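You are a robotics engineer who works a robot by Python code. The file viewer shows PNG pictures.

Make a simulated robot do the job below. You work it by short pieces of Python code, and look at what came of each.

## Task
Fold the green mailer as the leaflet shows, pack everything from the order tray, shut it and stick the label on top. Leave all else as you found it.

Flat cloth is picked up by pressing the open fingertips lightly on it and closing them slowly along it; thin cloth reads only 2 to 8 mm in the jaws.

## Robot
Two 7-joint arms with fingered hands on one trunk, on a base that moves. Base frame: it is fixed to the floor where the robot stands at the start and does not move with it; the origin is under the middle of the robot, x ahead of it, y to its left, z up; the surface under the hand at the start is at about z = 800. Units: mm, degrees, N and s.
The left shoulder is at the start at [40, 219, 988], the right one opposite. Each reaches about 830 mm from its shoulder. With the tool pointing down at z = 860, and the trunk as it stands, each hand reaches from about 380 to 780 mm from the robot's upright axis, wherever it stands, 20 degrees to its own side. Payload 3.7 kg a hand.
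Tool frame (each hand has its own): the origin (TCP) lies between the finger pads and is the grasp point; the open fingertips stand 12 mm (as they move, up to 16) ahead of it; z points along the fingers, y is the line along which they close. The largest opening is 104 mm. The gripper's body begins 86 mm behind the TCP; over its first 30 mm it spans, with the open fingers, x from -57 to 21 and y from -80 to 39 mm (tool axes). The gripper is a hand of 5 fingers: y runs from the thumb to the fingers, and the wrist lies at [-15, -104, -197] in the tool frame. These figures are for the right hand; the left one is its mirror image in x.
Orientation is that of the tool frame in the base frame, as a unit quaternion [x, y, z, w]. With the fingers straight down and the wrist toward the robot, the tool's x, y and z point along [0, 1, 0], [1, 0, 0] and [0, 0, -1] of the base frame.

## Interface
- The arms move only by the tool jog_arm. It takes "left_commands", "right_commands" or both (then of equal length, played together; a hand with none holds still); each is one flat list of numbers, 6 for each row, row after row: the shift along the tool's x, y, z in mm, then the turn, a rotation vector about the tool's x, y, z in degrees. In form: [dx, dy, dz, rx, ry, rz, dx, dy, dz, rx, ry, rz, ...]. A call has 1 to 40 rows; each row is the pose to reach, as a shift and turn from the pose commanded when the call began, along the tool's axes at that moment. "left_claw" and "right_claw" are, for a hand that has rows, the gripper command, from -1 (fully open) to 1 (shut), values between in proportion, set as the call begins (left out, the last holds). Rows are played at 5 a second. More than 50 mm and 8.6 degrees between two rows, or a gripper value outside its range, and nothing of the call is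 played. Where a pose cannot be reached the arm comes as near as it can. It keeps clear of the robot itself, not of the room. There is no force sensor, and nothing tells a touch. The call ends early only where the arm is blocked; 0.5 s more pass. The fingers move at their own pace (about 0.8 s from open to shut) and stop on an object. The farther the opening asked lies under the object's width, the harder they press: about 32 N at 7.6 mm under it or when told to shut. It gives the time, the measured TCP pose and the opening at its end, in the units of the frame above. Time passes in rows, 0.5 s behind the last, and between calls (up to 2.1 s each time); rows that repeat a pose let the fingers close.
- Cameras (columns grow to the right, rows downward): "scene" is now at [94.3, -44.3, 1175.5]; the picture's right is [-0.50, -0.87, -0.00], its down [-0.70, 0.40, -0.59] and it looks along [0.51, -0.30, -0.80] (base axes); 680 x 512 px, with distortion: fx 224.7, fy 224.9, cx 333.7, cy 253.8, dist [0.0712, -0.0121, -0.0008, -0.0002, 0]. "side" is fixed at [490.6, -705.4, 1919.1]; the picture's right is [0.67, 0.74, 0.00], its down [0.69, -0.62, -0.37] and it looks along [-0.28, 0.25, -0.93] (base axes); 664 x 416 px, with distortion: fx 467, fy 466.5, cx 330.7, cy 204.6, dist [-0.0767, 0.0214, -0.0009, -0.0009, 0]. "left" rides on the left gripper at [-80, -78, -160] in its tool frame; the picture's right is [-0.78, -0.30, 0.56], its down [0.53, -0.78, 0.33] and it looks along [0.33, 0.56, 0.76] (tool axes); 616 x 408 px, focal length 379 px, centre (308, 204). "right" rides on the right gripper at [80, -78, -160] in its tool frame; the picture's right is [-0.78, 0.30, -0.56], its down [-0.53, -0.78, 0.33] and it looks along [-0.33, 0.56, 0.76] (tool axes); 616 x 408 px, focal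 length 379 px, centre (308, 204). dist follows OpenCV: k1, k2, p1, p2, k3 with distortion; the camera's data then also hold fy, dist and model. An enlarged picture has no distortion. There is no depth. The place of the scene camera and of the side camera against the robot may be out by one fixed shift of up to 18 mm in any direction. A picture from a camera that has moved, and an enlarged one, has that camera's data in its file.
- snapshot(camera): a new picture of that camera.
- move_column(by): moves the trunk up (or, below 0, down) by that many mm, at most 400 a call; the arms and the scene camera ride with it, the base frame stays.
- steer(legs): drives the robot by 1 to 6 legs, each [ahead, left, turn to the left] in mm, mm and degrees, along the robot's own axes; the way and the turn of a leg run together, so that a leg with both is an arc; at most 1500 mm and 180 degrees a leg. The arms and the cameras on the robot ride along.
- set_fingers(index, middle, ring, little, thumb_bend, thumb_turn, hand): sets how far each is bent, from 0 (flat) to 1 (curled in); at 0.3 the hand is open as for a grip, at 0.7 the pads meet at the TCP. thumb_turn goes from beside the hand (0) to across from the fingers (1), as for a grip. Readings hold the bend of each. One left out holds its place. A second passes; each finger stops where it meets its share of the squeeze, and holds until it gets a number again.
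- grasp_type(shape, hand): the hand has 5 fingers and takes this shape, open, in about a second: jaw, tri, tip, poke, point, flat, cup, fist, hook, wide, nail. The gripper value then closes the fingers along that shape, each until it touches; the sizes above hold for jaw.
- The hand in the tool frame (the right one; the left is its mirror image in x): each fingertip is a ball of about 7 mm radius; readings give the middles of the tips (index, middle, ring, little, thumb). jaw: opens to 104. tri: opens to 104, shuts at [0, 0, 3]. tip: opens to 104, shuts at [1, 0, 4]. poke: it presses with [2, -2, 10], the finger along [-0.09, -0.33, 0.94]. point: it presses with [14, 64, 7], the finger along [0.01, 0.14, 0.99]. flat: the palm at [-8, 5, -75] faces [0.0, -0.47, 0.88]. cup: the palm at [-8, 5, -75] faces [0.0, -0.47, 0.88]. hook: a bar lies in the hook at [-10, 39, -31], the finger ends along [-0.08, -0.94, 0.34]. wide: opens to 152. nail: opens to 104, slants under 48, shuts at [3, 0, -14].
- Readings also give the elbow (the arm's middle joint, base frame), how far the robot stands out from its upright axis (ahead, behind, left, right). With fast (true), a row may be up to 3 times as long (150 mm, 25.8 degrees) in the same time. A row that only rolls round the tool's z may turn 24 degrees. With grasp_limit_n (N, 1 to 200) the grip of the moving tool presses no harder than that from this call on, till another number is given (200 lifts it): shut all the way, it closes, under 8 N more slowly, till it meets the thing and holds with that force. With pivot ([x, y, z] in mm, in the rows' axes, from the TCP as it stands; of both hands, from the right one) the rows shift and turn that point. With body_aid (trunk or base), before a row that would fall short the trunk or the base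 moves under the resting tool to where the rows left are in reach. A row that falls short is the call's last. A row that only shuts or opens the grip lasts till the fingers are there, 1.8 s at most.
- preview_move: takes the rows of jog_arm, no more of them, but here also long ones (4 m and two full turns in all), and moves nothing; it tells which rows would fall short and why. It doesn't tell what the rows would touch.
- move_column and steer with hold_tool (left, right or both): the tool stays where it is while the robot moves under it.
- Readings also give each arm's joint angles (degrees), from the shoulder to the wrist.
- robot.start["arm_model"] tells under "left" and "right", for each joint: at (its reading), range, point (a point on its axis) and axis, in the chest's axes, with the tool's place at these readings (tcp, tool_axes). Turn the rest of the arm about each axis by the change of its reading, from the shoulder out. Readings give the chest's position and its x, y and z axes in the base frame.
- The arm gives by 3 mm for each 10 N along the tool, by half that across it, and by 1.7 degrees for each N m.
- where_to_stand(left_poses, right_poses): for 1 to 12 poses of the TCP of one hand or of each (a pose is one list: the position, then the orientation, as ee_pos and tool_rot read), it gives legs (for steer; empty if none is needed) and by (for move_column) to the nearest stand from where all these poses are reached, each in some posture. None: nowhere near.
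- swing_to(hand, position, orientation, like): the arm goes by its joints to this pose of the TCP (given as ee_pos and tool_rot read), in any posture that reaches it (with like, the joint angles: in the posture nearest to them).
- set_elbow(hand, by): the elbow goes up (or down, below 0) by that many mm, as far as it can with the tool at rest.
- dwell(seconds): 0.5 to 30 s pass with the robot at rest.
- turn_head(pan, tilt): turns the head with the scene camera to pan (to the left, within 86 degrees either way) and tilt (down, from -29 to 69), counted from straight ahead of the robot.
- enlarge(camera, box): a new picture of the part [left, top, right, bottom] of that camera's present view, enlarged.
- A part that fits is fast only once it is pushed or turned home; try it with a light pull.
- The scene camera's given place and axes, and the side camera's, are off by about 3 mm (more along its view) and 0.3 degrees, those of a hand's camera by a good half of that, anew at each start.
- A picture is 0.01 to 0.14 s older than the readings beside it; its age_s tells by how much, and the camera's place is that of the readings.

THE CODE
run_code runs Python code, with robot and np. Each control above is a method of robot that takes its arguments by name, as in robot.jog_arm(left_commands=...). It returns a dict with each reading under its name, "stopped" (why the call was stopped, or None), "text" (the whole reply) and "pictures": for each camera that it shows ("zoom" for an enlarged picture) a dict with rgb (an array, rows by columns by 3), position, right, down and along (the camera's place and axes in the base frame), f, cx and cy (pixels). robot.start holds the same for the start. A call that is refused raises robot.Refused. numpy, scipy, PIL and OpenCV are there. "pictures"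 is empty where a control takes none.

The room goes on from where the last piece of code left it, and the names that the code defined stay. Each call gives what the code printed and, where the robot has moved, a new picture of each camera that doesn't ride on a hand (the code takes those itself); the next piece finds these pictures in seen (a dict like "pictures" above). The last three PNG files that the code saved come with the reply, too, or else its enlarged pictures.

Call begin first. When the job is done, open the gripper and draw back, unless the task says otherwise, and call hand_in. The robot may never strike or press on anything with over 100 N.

Request:
begin()

```text
The code runs in /workdir/runs/start0.
t: 0.0
left_ee_pos: [500.9, 0.3, 974.4]
left_tool_rot: [0.707, 0.707, -0.001, 0.0]
left_width: 103.5
left_shape: jaw
left_bend: [0.3, 0.3, 0.3, 0.3, 0.3, 0.97]
left_fingertips: [[-6.2, 57.4, 3.0], [10.6, 58.4, 4.2], [28.0, 59.7, 0.3], [42.7, 56.5, -18.9], [0.4, -59.0, 2.1]]
left_joint angles: [96.9, 12.6, -63.2, 93.1, 60.1, -108.6, 68.5]
left_elbow: [350.5, 271.2, 1035.3]
right_ee_pos: [349.1, -347.6, 994.5]
right_tool_rot: [0.707, 0.708, 0.0, -0.002]
right_width: 103.4
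right_shape: jaw
right_bend: [0.3, 0.3, 0.3, 0.3, 0.3, 0.97]
right_fingertips: [[6.2, 57.8, 3.2], [-10.4, 58.4, 4.1], [-28.3, 59.4, -0.2], [-42.0, 56.4, -18.4], [-0.3, -59.1, 2.4]]
right_joint angles: [69.4, 73.3, -15.2, 124.1, -91.9, 112.9, -139.5]
right_elbow: [137.4, -524.7, 973.2]
trunk travel left (down, up): [-225.0, 246.0]
robot x, y, heading: [0.6, 0.9, -0.1]
stands out: [576.0, 428.0, 338.0, 599.0]
chest position: [0.1, -1.1, 988.6]
chest axes: [[1.0, 0.0, -0.0011], [0.0, 1.0, 0.0017], [0.0011, -0.0017, 1.0]]
head pan, tilt: [-30.0, 53.5]
at 0 s; pictures: scene, side
```

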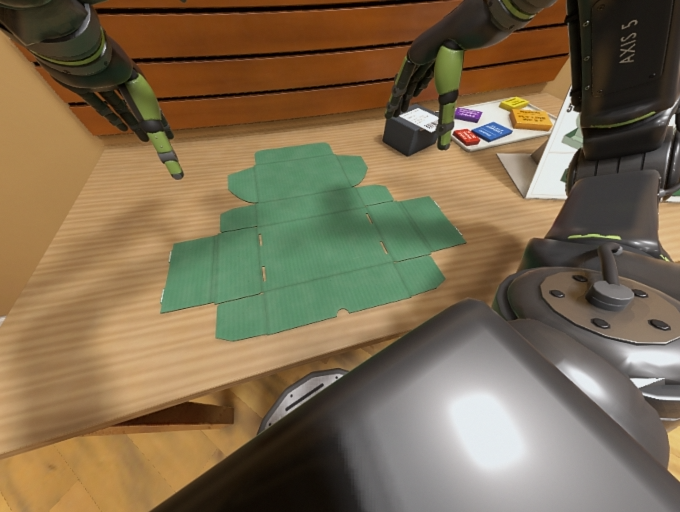

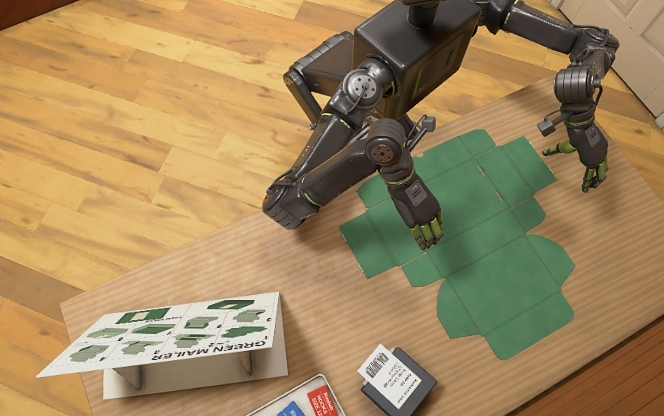

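```python
import numpy as np, cv2
from PIL import Image
print(robot.start.keys())
print(robot.start['arm_model'])
def save(p,name):
    Image.fromarray(np.asarray(p['rgb']).astype(np.uint8)).save(name)
r=robot.enlarge(camera='side',box=[30,270,300,400])
print(r['text'])
print({k:v for k,v in r['pictures']['zoom'].items() if k!='rgb'}, r['pictures']['zoom']['rgb'].shape)
save(r['pictures']['zoom'],'a.png')
r=robot.enlarge(camera='side',box=[320,110,600,370])
save(r['pictures']['zoom'],'b.png')
r=robot.enlarge(camera='scene',box=[370,70,590,210])
save(r['pictures']['zoom'],'c.png')
```

```text
dict_keys(['stopped', 'text', 't', 'left_ee_pos', 'left_tool_rot', 'left_width', 'left_shape', 'left_bend', 'left_fingertips', 'left_joint angles', 'left_elbow', 'right_ee_pos', 'right_tool_rot', 'right_width', 'right_shape', 'right_bend', 'right_fingertips', 'right_joint angles', 'right_elbow', 'trunk travel left (down, up)', 'robot x, y, heading', 'stands out', 'chest position', 'chest axes', 'head pan, tilt', 'pictures', 'arm_model'])
{'left': {'at': [96.89, 12.58, -63.17, 93.1, 60.09, -108.58, 68.5], 'range': [[-66.0, 170.0], [-23.0, 147.0], [-147.0, 147.0], [2.0, 144.0], [-164.0, 164.0], [-115.0, 115.0], [-172.0, 172.0]], 'point': [[39.0, 152.3, 0.4], [39.0, 220.9, 0.2], [131.2, 241.6, 11.5], [349.0, 272.6, 47.1], [376.6, 193.5, 93.6], [393.6, 18.2, 186.4], [426.8, 18.1, 142.5]], 'axis': [[0.0, -1.0, 0.0017], [-0.1211, 0.0017, 0.9926], [-0.9688, -0.2181, -0.1178], [0.2057, -0.442, -0.8731], [-0.0857, 0.8806, -0.466], [-0.7425, -0.3683, -0.5595], [-0.6025, 0.0019, 0.7981]], 'slides': [False, False, False, False, False, False, False], 'tcp': [498.2, 2.7, -10.7], 'tool_axes': [[-0.0004, 1.0, -0.0027], [1.0, 0.0004, 0.0008], [0.0008, -0.0027, -1.0]]}, 'right': {'at': [69.39, 73.33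, -15.18, 124.11, -91.87, 112.86, -139.45], 'range': [[-66.0, 170.0], [-23.0, 147.0], [-147.0, 147.0], [2.0, 144.0], [-164.0, 164.0], [-115.0, 115.0], [-172.0, 172.0]], 'point': [[39.0, -148.9, 0.9], [39.0, -217.4, 1.0], [64.5, -308.6, -8.4], [135.6, -519.8, -14.1], [176.9, -478.5, 61.9], [241.5, -358.9, 207.4], [274.6, -359.1, 163.5]], 'axis': [[0.0, -1.0, 0.0017], [-0.351, -0.0016, -0.9364], [0.2685, -0.9582, -0.099], [-0.7738, -0.2758, 0.5702], [0.3243, 0.6007, 0.7307], [-0.5185, 0.759, -0.3938], [0.6031, -0.002, -0.7977]], 'slides': [False, False, False, False, False, False, False], 'tcp': [346.2, -344.4, 10.3], 'tool_axes': [[0.0001, 1.0, -0.0024], [1.0, -0.0001, 0.0016], [0.0016, -0.0024, -1.0]]}}
2.35 times; it has an f, cx and cy of its own
{'position': array([ 490.6, -705.4, 1919.1]), 'right': array([0.6725, 0.7401, 0.    ]), 'down': array([ 0.6861, -0.6235, -0.3749]), 'along': array([-0.2775,  0.2521, -0.9271]), 'f': 1098.8, 'cx': 736.2, 'cy': -109.8, 'age_s': 0.033} (415, 664, 3)
at 0 s; pictures: a.png, b.png, c.png
```

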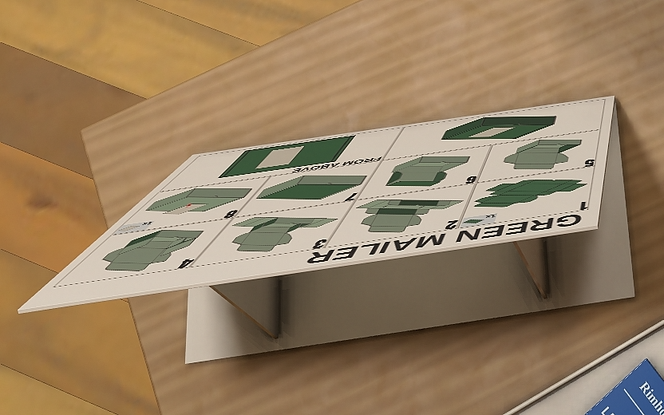

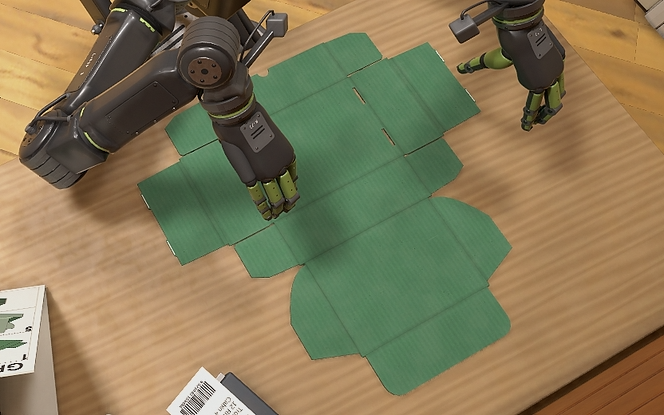

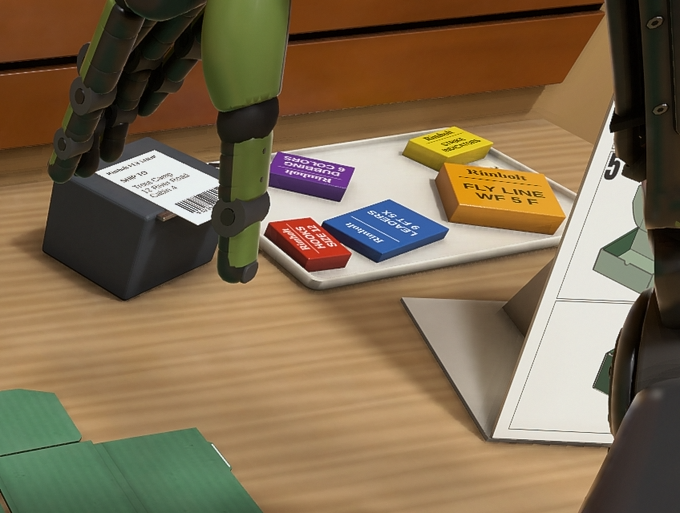

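```python
from scipy.spatial.transform import Rotation as Rot, Slerp
np.set_printoptions(precision=1,suppress=True,linewidth=160)
S=robot.start
for k,p in S['pictures'].items(): print(k,{a:b for a,b in p.items() if a!='rgb'})
def ray(p,u,v):
    fx=p['f']; fy=p.get('fy',fx)
    if 'dist' in p and p['dist'] is not None:
        K=np.array([[fx,0,p['cx']],[0,fy,p['cy']],[0,0,1]])
        x,y=cv2.undistortPointsIter(np.array([[[u,v]]],float),K,np.array(p['dist'],float),None,None,(3,100,1e-9))[0,0]
    else:
        x=(u-p['cx'])/fx; y=(v-p['cy'])/fy
    d=np.array(p['right'])*x+np.array(p['down'])*y+np.array(p['along'])
    return np.array(p['position'],float),d/np.linalg.norm(d)
def onz(p,u,v,z=800):
    o,d=ray(p,u,v); return o+d*(z-o[2])/d[2]
def proj(p,X):
    X=np.atleast_2d(np.array(X,float))-np.array(p['position'])
    c=np.stack([X@np.array(p['right']),X@np.array(p['down']),X@np.array(p['along'])],1)
    fx=p['f']; fy=p.get('fy',fx)
    K=np.array([[fx,0,p['cx']],[0,fy,p['cy']],[0,0,1]])
    d=np.array(p['dist'],float) if p.get('dist') is not None else np.zeros(5)
    return cv2.projectPoints(c,np.zeros(3),np.zeros(3),K,d)[0][:,0]
def tri(*obs):
    A=np.zeros((3,3));b=np.zeros(3);rs=[]
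    for p,u,v in obs:
        o,d=ray(p,u,v);M=np.eye(3)-np.outer(d,d);A+=M;b+=M@o;rs.append((o,M))
    X=np.linalg.solve(A,b)
    return X,[float(np.linalg.norm(M@(X-o))) for o,M in rs]
sc=S['pictures']['scene'];sd=S['pictures']['side']
for n,a,b in [('lid far L',(255,151),(573,315)),('lid far R',(329,143),(502,359)),('sideL near',(161,312),(526,137)),('sideL far',(173,244),(557,180)),('sideR near',(466,243),(339,226)),('sideR far',(430,196),(367,279)),('leaflet corner',(529,198),(279,292)),('foot',(496,153),(288,375))]:
    print(n,tri((sc,*a),(sd,*b)),onz(sc,*a),onz(sd,*b))
print('table',[onz(sd,*q) for q in [(60,302),(560,72),(664,340),(540,414)]])
print([onz(sc,*q) for q in [(0,460),(460,325),(105,147),(545,95)]])
```

```text
scene {'position': array([  94.3,  -44.3, 1175.5]), 'right': array([-0.5, -0.9, -0. ]), 'down': array([-0.7,  0.4, -0.6]), 'along': array([ 0.5, -0.3, -0.8]), 'f': 224.7, 'cx': 333.7, 'cy': 253.8, 'fy': 224.9, 'dist': array([ 0.1, -0. , -0. , -0. ,  0. ]), 'model': 'radial', 'age_s': 0.026}
right {'position': array([ 271.6, -267.5, 1155.1]), 'right': array([ 0.3, -0.8,  0.6]), 'down': array([-0.8, -0.5, -0.3]), 'along': array([ 0.6, -0.3, -0.8]), 'f': 379.1, 'cx': 308.0, 'cy': 204.0, 'age_s': 0.047}
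left {'position': array([ 422.9,  -80.4, 1135. ]), 'right': array([-0.3, -0.8, -0.6]), 'down': array([-0.8,  0.5, -0.3]), 'along': array([ 0.6,  0.3, -0.8]), 'f': 379.1, 'cx': 308.0, 'cy': 204.0, 'age_s': 0.035}
side {'position': array([ 490.6, -705.4, 1919.1]), 'right': array([0.7, 0.7, 0. ]), 'down': array([ 0.7, -0.6, -0.4]), 'along': array([-0.3,  0.3, -0.9]), 'f': 467.0, 'cx': 330.7, 'cy': 204.6, 'fy': 466.5, 'dist': array([-0.1,  0. , -0. , -0. ,  0. ]), 'model': 'radial', 'age_s': 0.033}
lid far L (array([ 760.1, -166.6,  814.3]), [2.0849259554980946, 2.084925955497959]) [ 789.3 -170.   800. ] [ 762.5 -161.7  800. ]
lid far R (array([ 703.7, -374.8,  813.2]), [4.529221592410609, 4.529221592410436]) [ 720.5 -388.9  800. ] [ 709.3 -367.1  800. ]
sideL near (array([371.8, 130.8, 806.6]), [2.8263620767331648, 2.8263620767330617]) [374.8 130.9 800. ] [371.7 139.2 800. ]
sideL far (array([512.5,  90.3, 810. ]), [0.26842447948142517, 0.2684244794816288]) [523.6  93.7 800. ] [512.7  97.8 800. ]
sideR near (array([ 215.8, -427.4,  809.8]), [0.16030438030989275, 0.1603043803099334]) [ 219.2 -437.6  800. ] [ 213.2 -424.9  800. ]
sideR far (array([ 361.2, -469.5,  810.8]), [0.03647913693839138, 0.03647913693851529]) [ 369.1 -482.   800. ] [ 359.9 -467.2  800. ]
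leaflet corner (array([ 240.3, -648. ,  813.1]), [2.999279055926262, 2.9992790559261615]) [ 243.  -671.9  800. ] [ 240.3 -646.4  800. ]
foot (array([ 402.2, -753.4,  811.2]), [1.1710821708083716, 1.1710821708085708]) [ 412.7 -774.5  800. ] [ 400.2 -754.4  800. ]
table [array([  -98.4, -1063.4,   800. ]), array([301. , 397.2, 800. ]), array([955.8, -44.4, 800. ]), array([ 848.1, -394.7,  800. ])]
[array([270.3, 304.5, 800. ]), array([ 103.8, -289.9,  800. ]), array([1001.2,  199.9,  800. ]), array([  578.2, -1246.4,   800. ])]
at 0 s; pictures: none, as the robot has not moved
```

```python
ST={'last':S}
def upd(r):
    if 'left_ee_pos' in r: ST['last']=r
    return r
def meas(h):
    r=ST['last']; return np.array(r[h+'_ee_pos'],float),Rot.from_quat(r[h+'_tool_rot'])
def brief(r=None):
    r=r or ST['last']
    print('t',r['t'],'stopped',r['stopped'])
    for h in('left','right'):
        print(h,r[h+'_ee_pos'],r[h+'_tool_rot'],'w',r[h+'_width'],'elb',r[h+'_elbow'],'q',r[h+'_joint angles'])
    print('base',r['robot x, y, heading'],'chest',r['chest position'])
r=upd(robot.turn_head(pan=-75,tilt=30))
print(r['text'])
save(S['pictures']['right'],'a.png');save(S['pictures']['left'],'b.png')
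for q in [(279,292),(118,312),(104,398),(288,375)]: print(onz(sd,*q,810))
```

```text
t: 1.5
left_ee_pos: [500.6, 0.3, 974.1]
left_tool_rot: [0.707, 0.707, 0.0, -0.001]
left_width: 103.5
left_shape: jaw
left_bend: [0.3, 0.3, 0.3, 0.3, 0.3, 0.97]
left_fingertips: [[-6.2, 57.4, 3.0], [10.6, 58.4, 4.2], [28.0, 59.7, 0.3], [42.7, 56.5, -18.9], [0.4, -59.0, 2.1]]
left_joint angles: [96.9, 12.6, -63.2, 93.1, 60.1, -108.6, 68.5]
left_elbow: [350.5, 271.2, 1035.3]
right_ee_pos: [349.0, -347.5, 994.7]
right_tool_rot: [0.707, 0.708, 0.0, -0.002]
right_width: 103.4
right_shape: jaw
right_bend: [0.3, 0.3, 0.3, 0.3, 0.3, 0.97]
right_fingertips: [[6.2, 57.8, 3.2], [-10.4, 58.4, 4.1], [-28.3, 59.4, -0.2], [-42.0, 56.4, -18.4], [-0.3, -59.1, 2.4]]
right_joint angles: [69.5, 73.3, -15.2, 124.0, -91.8, 113.0, -139.4]
right_elbow: [138.5, -520.4, 975.0]
trunk travel left (down, up): [-225.0, 246.0]
robot x, y, heading: [0.6, 0.9, -0.1]
stands out: [576.0, 428.0, 338.0, 599.0]
chest position: [0.1, -1.1, 988.6]
chest axes: [[1.0, 0.0, -0.001], [0.0, 1.0, 0.0018], [0.001, -0.0018, 1.0]]
head pan, tilt: [-74.9, 30.1]
[ 242.5 -646.9  810. ]
[  22.6 -965.1  810. ]
[  164.  -1097.2   810. ]
[ 401.  -753.9  810. ]
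at 2 s; pictures: scene, side, a.png, b.png
```

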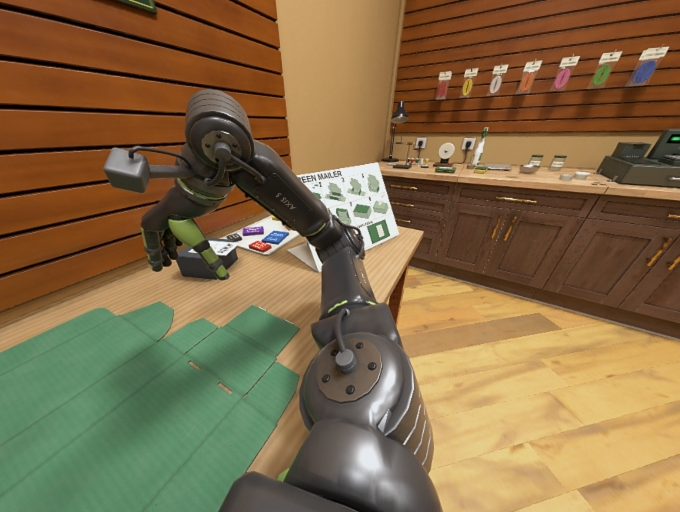

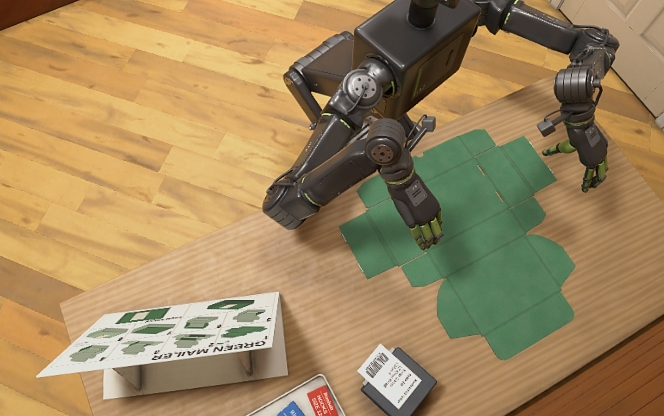

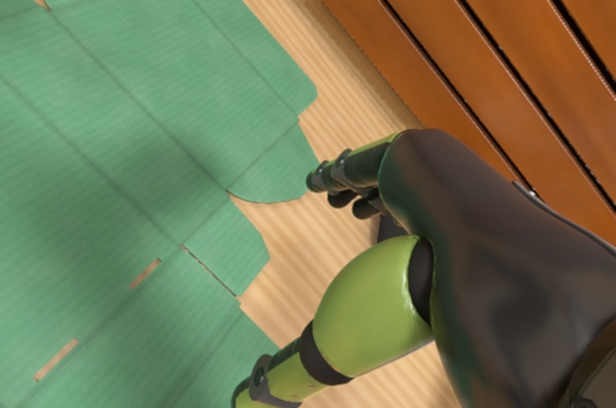

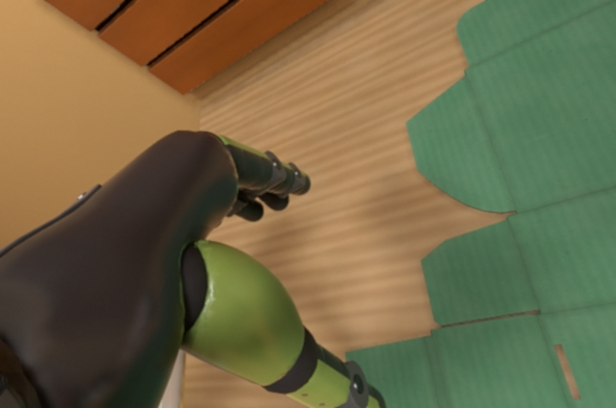

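```python
CMD={h:meas(h) for h in('left','right')}
def sync(h=None):
    for k in ([h] if h else ['left','right']): CMD[k]=meas(k)
RD=Rot.from_matrix(np.array([[0,1,0],[1,0,0],[0,0,-1.]]).T)
def interp(p0,R0,p1,R1,n):
    sl=Slerp([0,1],Rot.concatenate([R0,R1]))
    return [(p0+(p1-p0)*t,sl(t)) for t in np.arange(1,n+1)/n]
def nsteps(p0,R0,p1,R1,step,ang):
    return max(1,int(np.ceil(np.linalg.norm(p1-p0)/step-1e-6)),int(np.ceil(np.degrees((R0.inv()*R1).magnitude())/ang-1e-6)))
def rows_of(h,poses):
    p0,R0=CMD[h]; out=[]
    for p,R in poses:
        out+=list(R0.inv().apply(np.array(p,float)-p0))+list(np.degrees((R0.inv()*R).as_rotvec()))
    return [float(x) for x in out]
def dense(wp,step=35,ang=7.5):
    # wp: dict hand -> list of (p,R); equal lengths
    hs=list(wp); cur={h:CMD[h] for h in hs}; out={h:[] for h in hs}
    for i in range(len(wp[hs[0]])):
        tg={h:(np.array(wp[h][i][0],float) if wp[h][i][0] is not None else cur[h][0], wp[h][i][1] if wp[h][i][1] is not None else cur[h][1]) for h in hs}
        n=max(nsteps(*cur[h],*tg[h],step,ang) for h in hs)
        for h in hs: out[h]+=interp(*cur[h],*tg[h],n); cur[h]=tg[h]
    return out
def play(P,claw=None,quiet=False,**kw):
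    hs=list(P); N=len(P[hs[0]]); claw=claw or {}
    for i in range(0,N,40):
        a={h+'_commands':rows_of(h,P[h][i:i+40]) for h in hs}
        for h in claw:
            if claw[h] is not None: a[h+'_claw']=float(claw[h])
        r=upd(robot.jog_arm(**a,**kw))
        for h in hs: CMD[h]=P[h][min(i+40,N)-1]
        extra=[l for l in r['text'].split('\n') if not any(l.startswith(k) for k in ('t:','left_','right_','trunk travel','robot x','stands out','chest','head pan'))]
        if extra: print('>>',extra)
        if r['stopped']:
            print('STOPPED',r['stopped'])
            for h in hs: sync(h)
            break
    if not quiet:
        for h in hs:
            p,R=meas(h); pc,Rc=P[h][-1]
            print(h,'at',p,'err',p-pc,'rot err %.1f'%np.degrees((Rc.inv()*R).magnitude()),'w',r[h+'_width'],'elb',r[h+'_elbow'])
    return r
def go(h,*wps,claw=None,step=35,ang=7.5,**kw):
    return play(dense({h:list(wps)},step,ang),{h:claw},**kw)
def go2(L,R_,cl=None,cr=None,step=35,ang=7.5,**kw):
    return play(dense({'left':L,'right':R_},step,ang),{'left':cl,'right':cr},**kw)
def prev(h,*wps):
    r=robot.preview_move(**{h+'_commands':rows_of(h,[(np.array(p,float),R) for p,R in wps])}); return r['text']
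def snap(c,name=None):
    r=robot.snapshot(camera=c); p=r['pictures'][c]
    if name: save(p,name)
    return p
def zoom(c,box,name=None):
    r=robot.enlarge(camera=c,box=[int(b) for b in box]); p=r['pictures']['zoom']
    if name: save(p,name)
    return p
print(prev('right',((560,-300,1100),RD)))
r=go('right',((560,-300,1080),RD))
print(r['text'])
```

```text
every row is in reach
right fingertips at the last pose, as now bent (base frame): [[616.0, -293.0, 1100.0], [617.0, -310.0, 1099.0], [617.0, -327.0, 1103.0], [615.0, -342.0, 1122.0], [499.0, -299.0, 1100.0]]
>> ["right joints allow a turn about the tool's z of: [100.0, -10.0]"]
right at [ 559.2 -298.3 1083.1] err [-0.8  1.7  3.1] rot err 0.2 w 103.9 elb [267.9, -419.0, 1083.4]
t: 4.0
left_ee_pos: [500.8, 0.4, 974.4]
left_tool_rot: [0.707, 0.707, 0.0, -0.001]
left_width: 103.5
left_shape: jaw
left_bend: [0.3, 0.3, 0.3, 0.3, 0.3, 0.97]
left_fingertips: [[-6.2, 57.4, 3.0], [10.6, 58.4, 4.2], [28.0, 59.7, 0.3], [42.7, 56.5, -18.9], [0.4, -59.0, 2.1]]
left_joint angles: [97.0, 12.4, -62.9, 93.0, 60.1, -108.9, 68.5]
left_elbow: [349.1, 270.4, 1033.5]
right_ee_pos: [559.2, -298.3, 1083.1]
right_tool_rot: [0.707, 0.707, 0.0, 0.002]
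right_width: 103.9
right_shape: jaw
right_bend: [0.3, 0.3, 0.3, 0.3, 0.3, 0.97]
right_fingertips: [[6.2, 57.8, 3.2], [-10.4, 58.4, 4.1], [-28.3, 59.4, -0.2], [-42.0, 56.4, -18.4], [-0.3, -59.1, 2.4]]
right_joint angles: [110.9, 42.5, -63.8, 72.8, -106.3, 100.5, -154.2]
right_elbow: [267.9, -419.0, 1083.4]
right joints allow a turn about the tool's z of: [100.0, -10.0]
trunk travel left (down, up): [-225.0, 246.0]
robot x, y, heading: [0.6, 0.9, -0.1]
stands out: [635.0, 428.0, 337.0, 496.0]
chest position: [2.0, -0.2, 986.5]
chest axes: [[1.0, 0.0, -0.0019], [0.0, 1.0, 0.0012], [0.0019, -0.0012, 1.0]]
head pan, tilt: [-74.9, 30.1]
at 4 s; pictures: scene, side
```

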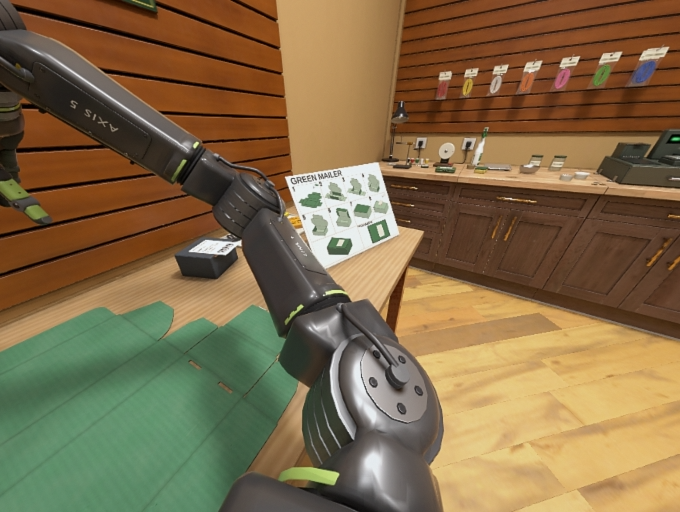

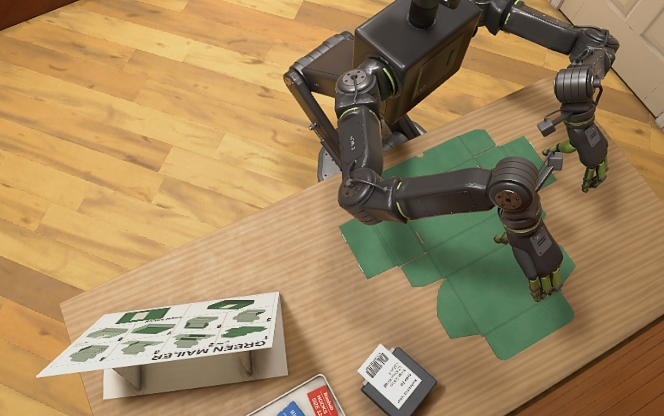

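```python
z1=zoom('scene',[280,155,405,270],'a.png')
z2=zoom('scene',[285,165,345,215],'b.png')
z3=zoom('scene',[335,165,395,225],'c.png')
```

```text
at 4 s; pictures: a.png, b.png, c.png
```

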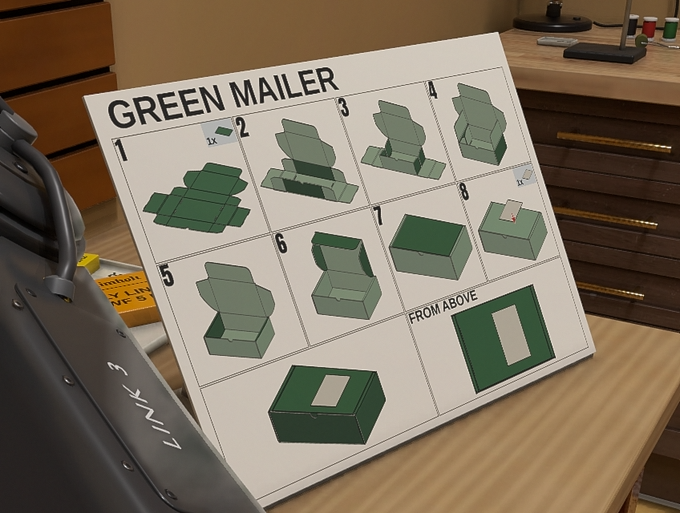

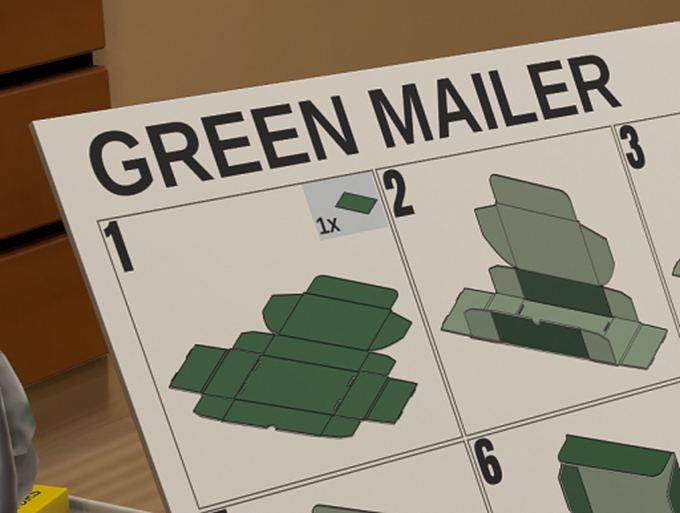

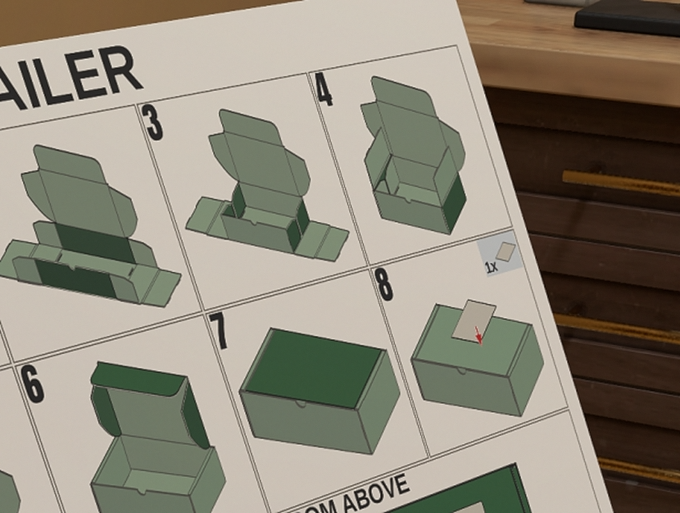

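```python
z1=zoom('scene',[300,195,360,240],'a.png')
z2=zoom('scene',[320,215,395,262],'b.png')
z3=zoom('scene',[345,185,395,225],'c.png')
```

```text
at 4 s; pictures: a.png, b.png, c.png
```

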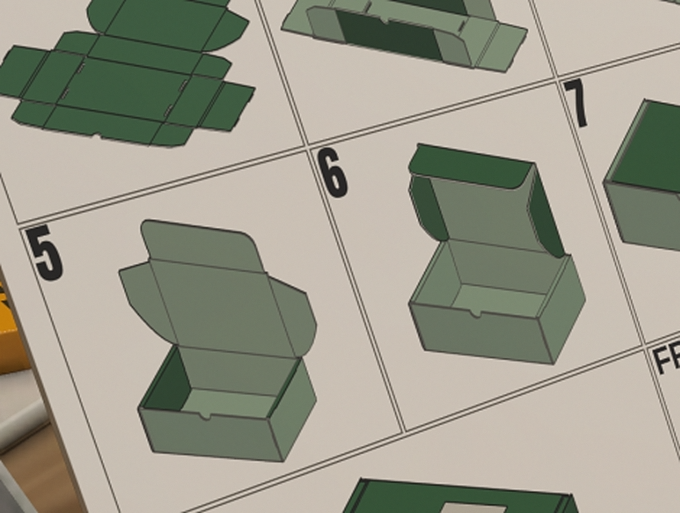

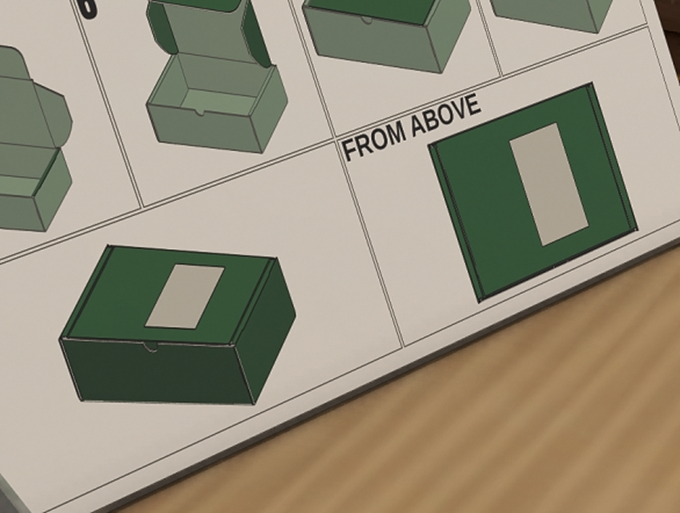

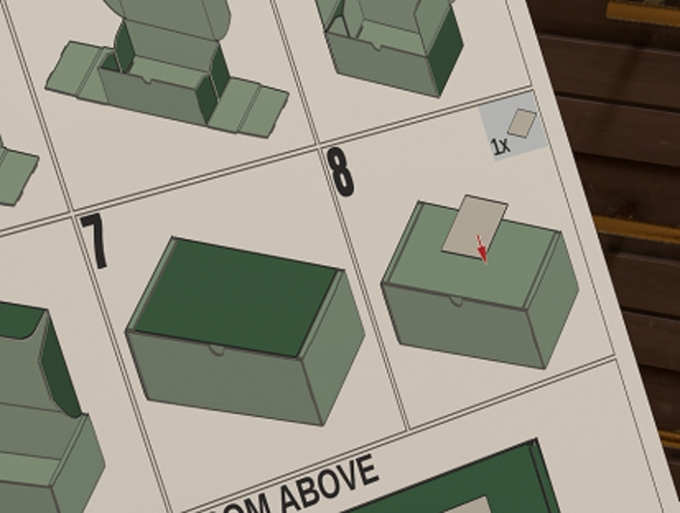

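```python
r=upd(robot.turn_head(pan=-20,tilt=55))
def ortho(p,z,x0=100,x1=900,y0=-560,y1=240,s=1.25):
    xs=np.arange(x1,x0,-1/s); ys=np.arange(y1,y0,-1/s)
    Y,X=np.meshgrid(ys,xs)
    uv=proj(p,np.stack([X.ravel(),Y.ravel(),np.full(X.size,z)],1)).reshape(X.shape+(2,)).astype(np.float32)
    return cv2.remap(np.asarray(p['rgb']).astype(np.uint8),uv[...,0],uv[...,1],cv2.INTER_CUBIC)
pr=snap('right','a.png'); pl=snap('left','b.png')
```

```text
at 6 s; pictures: scene, side, a.png, b.png
```

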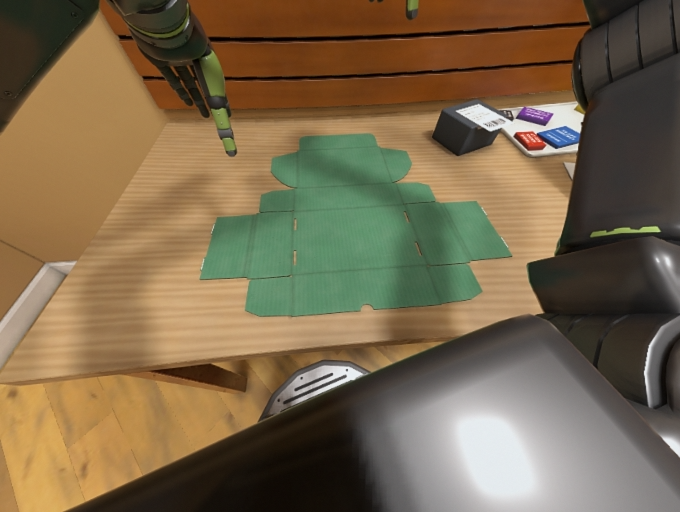

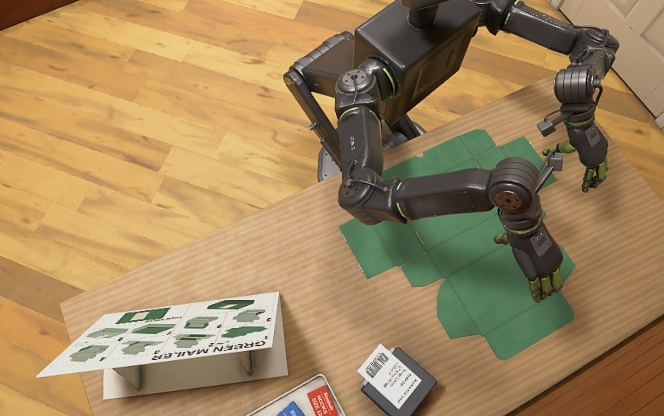

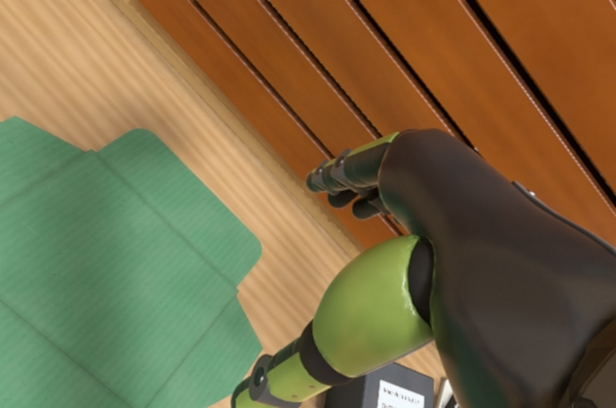

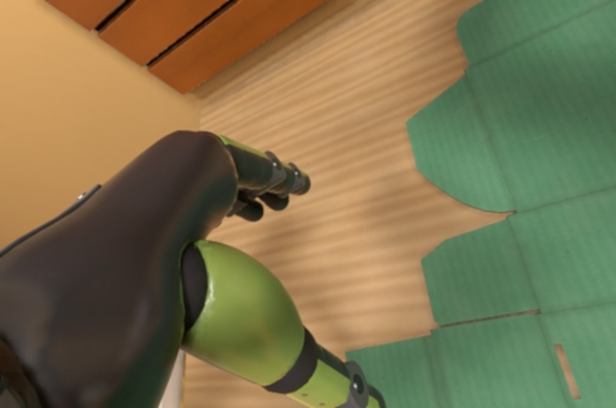

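```python
pr0=S['pictures']['right']
print('dust L tip',tri((pl,406,124),(pr,15,116)))
print('lid far L',tri((pl,467,68),(pr,95,151)))
print('lid far R',tri((pr0,298,120),(pr,237,288)))
zs=zoom('scene',[190,120,520,330],'a.png')
SC=seen['scene']
Image.fromarray(ortho(zs,811)).save('b.png')
Image.fromarray((0.5*ortho(pl,802)+0.5*ortho(pr,802)).astype(np.uint8)).save('c.png')
```

```text
dust L tip (array([679.1, -69.2, 805.7]), [3.2063612671091763, 3.206361267109173])
lid far L (array([ 691.7, -146.4,  806.6]), [3.0445551716488612, 3.044555171648866])
lid far R (array([ 640. , -366.1,  795.8]), [0.28688028945504024, 0.286880289455174])
at 6 s; pictures: a.png, b.png, c.png
```

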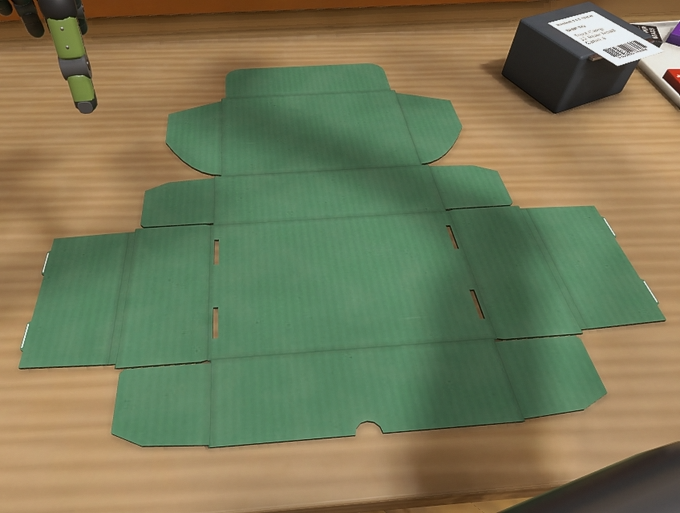

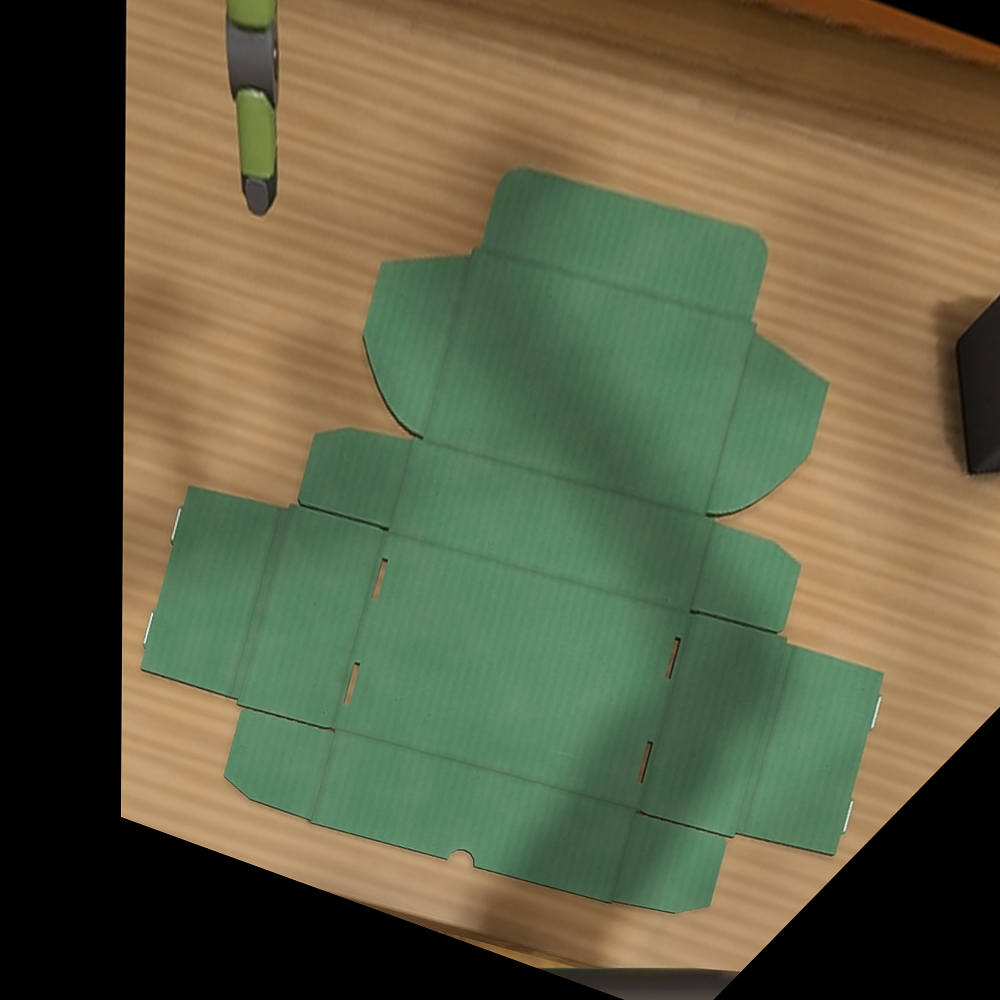

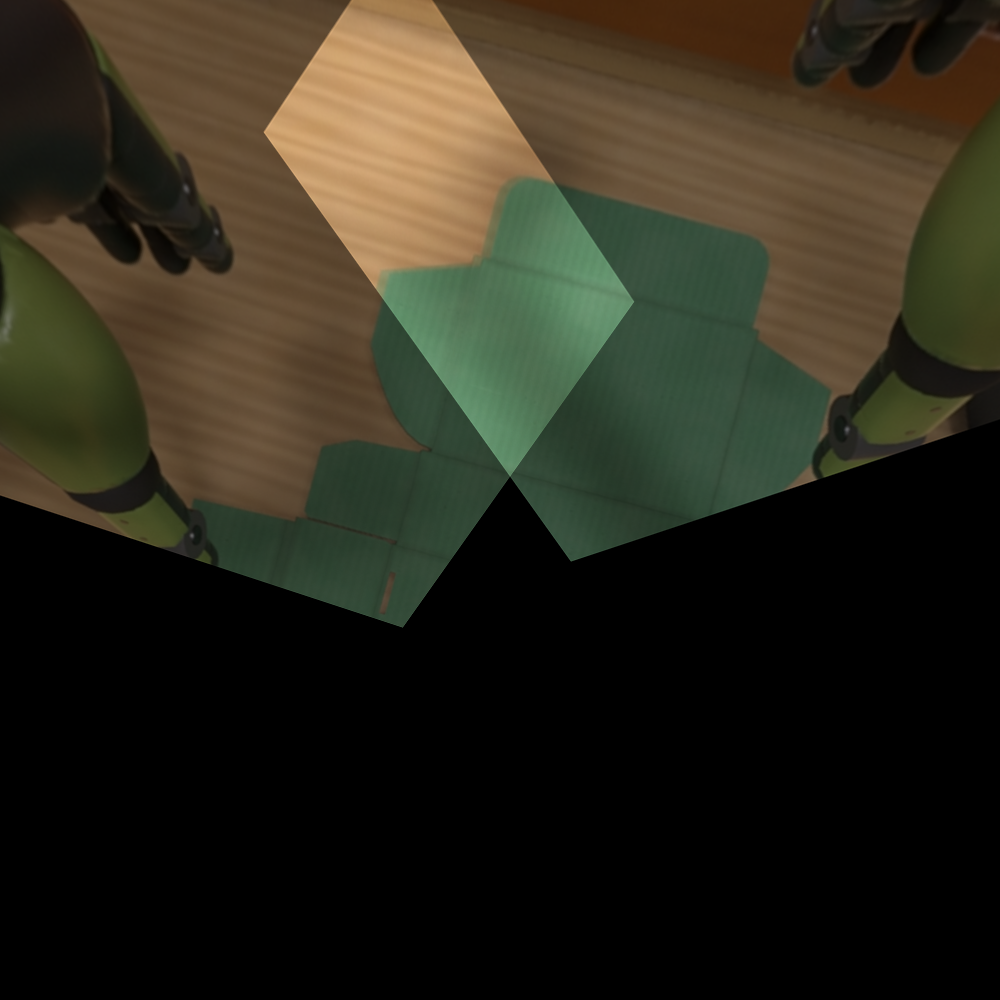

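```python
import time
z=zoom('scene',[195,205,305,290],'a.png')
z=zoom('scene',[400,195,515,280],'b.png')
z=zoom('scene',[300,280,400,355],'c.png')
```

```text
at 6 s; pictures: a.png, b.png, c.png
```

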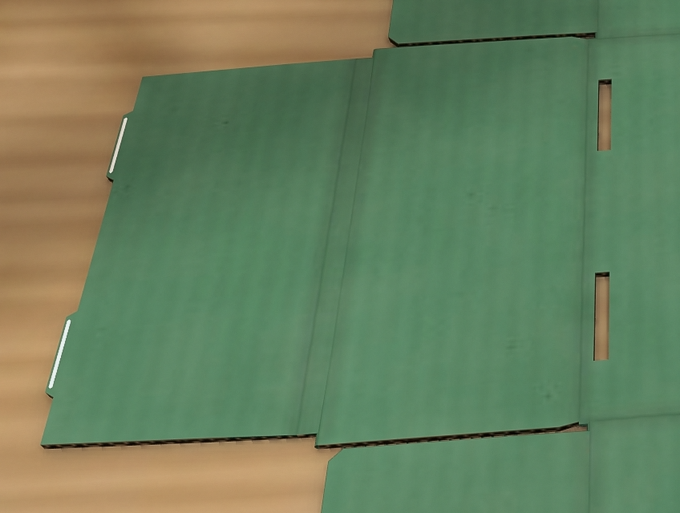

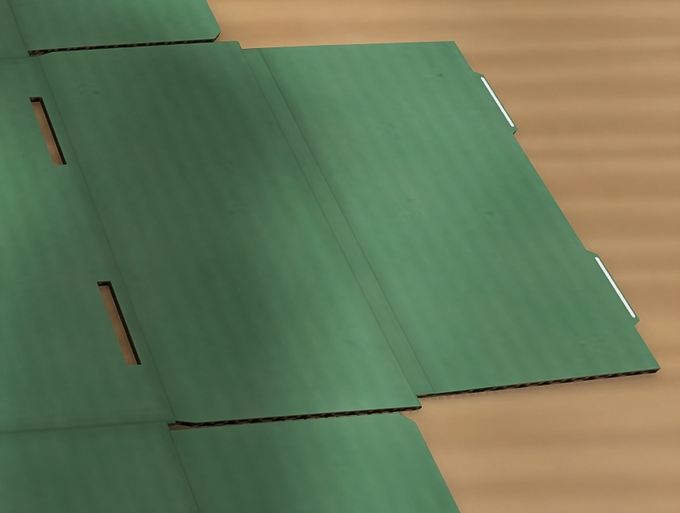

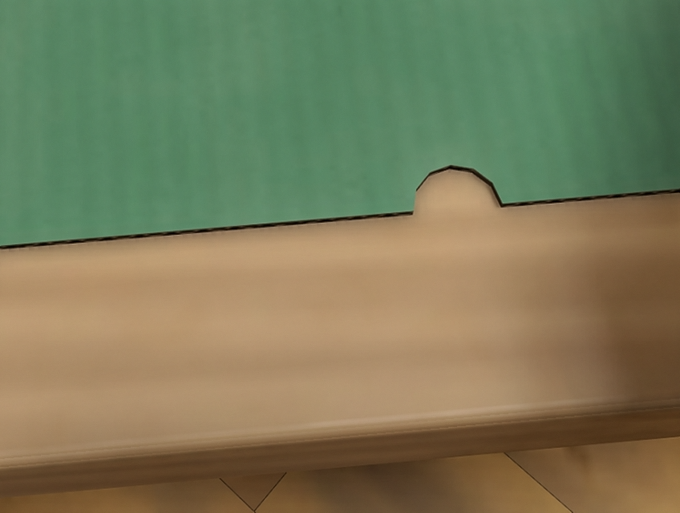

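```python
r=upd(robot.move_column(by=150)); brief()
r=upd(robot.steer(legs=[[-130,-48,0],[0,0,-14.8]])); brief(); print(r['text'])
r=upd(robot.turn_head(pan=0,tilt=50))
sync()
```

```text
t 8.1 stopped None
left [500.9, -2.1, 1124.1] [0.707, 0.707, -0.001, -0.002] w 103.5 elb [351.6, 272.3, 1182.7] q [96.8, 12.5, -63.0, 93.4, 60.0, -108.9, 68.7]
right [558.7, -297.9, 1232.2] [0.707, 0.707, 0.0, 0.002] w 103.9 elb [266.4, -420.3, 1230.8] q [110.2, 42.8, -63.2, 73.4, -106.6, 100.6, -154.0]
base [0.6, 0.9, -0.1] chest [3.0, -1.8, 1137.6]
t 10.6 stopped None
left [351.8, -177.4, 1124.8] [0.793, 0.609, 0.001, -0.002] w 103.9 elb [276.2, 122.4, 1186.0] q [96.9, 12.4, -63.0, 93.3, 60.0, -109.0, 68.7]
right [331.8, -480.1, 1232.6] [0.793, 0.61, -0.001, 0.002] w 103.9 elb [18.0, -522.7, 1232.1] q [110.3, 42.7, -63.2, 73.3, -106.6, 100.7, -154.0]
base [-131.0, -45.4, -14.9] chest [-129.0, -50.0, 1138.2]
t: 10.6
left_ee_pos: [351.8, -177.4, 1124.8]
left_tool_rot: [0.793, 0.609, 0.001, -0.002]
left_width: 103.9
left_shape: jaw
left_bend: [0.3, 0.3, 0.3, 0.3, 0.3, 0.97]
left_fingertips: [[-6.2, 57.4, 3.0], [10.6, 58.4, 4.2], [28.0, 59.7, 0.3], [42.7, 56.5, -18.9], [0.4, -59.0, 2.1]]
left_joint angles: [96.9, 12.4, -63.0, 93.3, 60.0, -109.0, 68.7]
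left_elbow: [276.2, 122.4, 1186.0]
right_ee_pos: [331.8, -480.1, 1232.6]
right_tool_rot: [0.793, 0.61, -0.001, 0.002]
right_width: 103.9
right_shape: jaw
right_bend: [0.3, 0.3, 0.3, 0.3, 0.3, 0.97]
right_fingertips: [[6.2, 57.8, 3.2], [-10.4, 58.4, 4.1], [-28.3, 59.4, -0.2], [-42.0, 56.4, -18.4], [-0.3, -59.1, 2.4]]
right_joint angles: [110.3, 42.7, -63.2, 73.3, -106.6, 100.7, -154.0]
right_elbow: [18.0, -522.7, 1232.1]
trunk travel left (down, up): [-375.0, 96.0]
robot x, y, heading: [-131.0, -45.4, -14.9]
stands out: [635.0, 359.0, 337.0, 498.0]
chest position: [-129.0, -50.0, 1138.2]
chest axes: [[0.9662, -0.2578, -0.0025], [0.2578, 0.9662, 0.0016], [0.002, -0.0022, 1.0]]
head pan, tilt: [-19.9, 55.1]
at 12 s; pictures: scene, side
```

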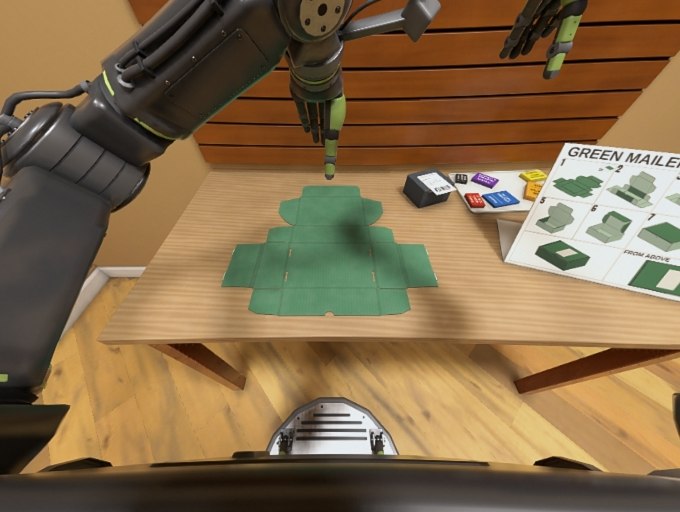

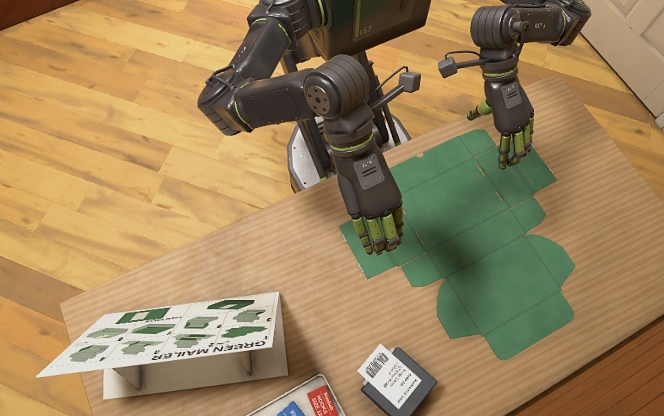

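```python
z=zoom('scene',[395,160,555,225],'a.png')
z=zoom('scene',[500,140,680,300],'b.png')
z=zoom('side',[240,335,450,416],'c.png')
AM=S['arm_model']
def chest():
    r=ST['last']; return np.array(r['chest position'],float),np.array(r['chest axes'],float).T
def rodr(a,t):
    K=np.array([[0,-a[2],a[1]],[a[2],0,-a[0]],[-a[1],a[0],0]]); return np.eye(3)+np.sin(t)*K+(1-np.cos(t))*K@K
def fk_c(h,q):
    m=AM[h]; Rm=np.eye(3); t=np.zeros(3); pts=[];ax=[]
    for i in range(7):
        a=np.array(m['axis'][i]);a=a/np.linalg.norm(a);p=np.array(m['point'][i])
        pts.append(Rm@p+t);ax.append(Rm@a)
        Ri=rodr(a,np.radians(q[i]-m['at'][i])); t=Rm@(p-Ri@p)+t; Rm=Rm@Ri
    return Rm@np.array(m['tcp'])+t, Rm@np.array(m['tool_axes']).T, np.array(pts), np.array(ax)
def fk(h,q):
    c,C=chest(); p,R,pts,ax=fk_c(h,q); return c+C@p, C@R, pts@C.T+c
for h in('left','right'):
    p,R,pts=fk(h,ST['last'][h+'_joint angles']); print(h,p,meas(h)[0],np.round(Rot.from_matrix(R).as_quat(),3)*1000); print(pts)
    print((pts-p)@R)
```

```text
left [ 351.5 -176.  1127.1] [ 352.2 -177.  1124.7] [793. 609.  -0.   0.]
[[ -51.9   87.3 1138.7]
 [ -34.2  153.6 1138.6]
 [  60.2  149.5 1149.7]
 [ 278.6  122.6 1184.9]
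 [ 284.4   39.  1231.4]
 [ 254.6 -134.5 1324.3]
 [ 286.6 -143.1 1280.4]]
[[ 150.7 -457.6  -11.7]
 [ 219.3 -457.5  -11.7]
 [ 239.6 -365.2  -22.8]
 [ 269.8 -147.3  -58.1]
 [ 190.5 -120.2 -104.5]
 [  15.  -104.4 -197.2]
 [  15.   -71.3 -153.3]]
right [ 331.4 -478.1 1234.7] [ 332.2 -479.6 1232.7] [793. 610.  -2.   2.]
[[-129.5 -203.7 1138.8]
 [-147.1 -269.9 1138.8]
 [-100.4 -349.2 1163. ]
 [  20.1 -523.6 1232. ]
 [  90.4 -517.6 1296.9]
 [ 226.8 -464.6 1431.9]
 [ 258.7 -473.4 1388. ]]
[[ 147.4 -516.    94.5]
 [  78.9 -516.1   94.9]
 [  14.1 -450.5   71.1]
 [-123.9 -289.2    3.1]
 [-100.4 -222.7  -61.8]
 [ -15.  -104.4 -197.2]
 [ -15.1  -71.3 -153.3]]
at 12 s; pictures: a.png, b.png, c.png
```

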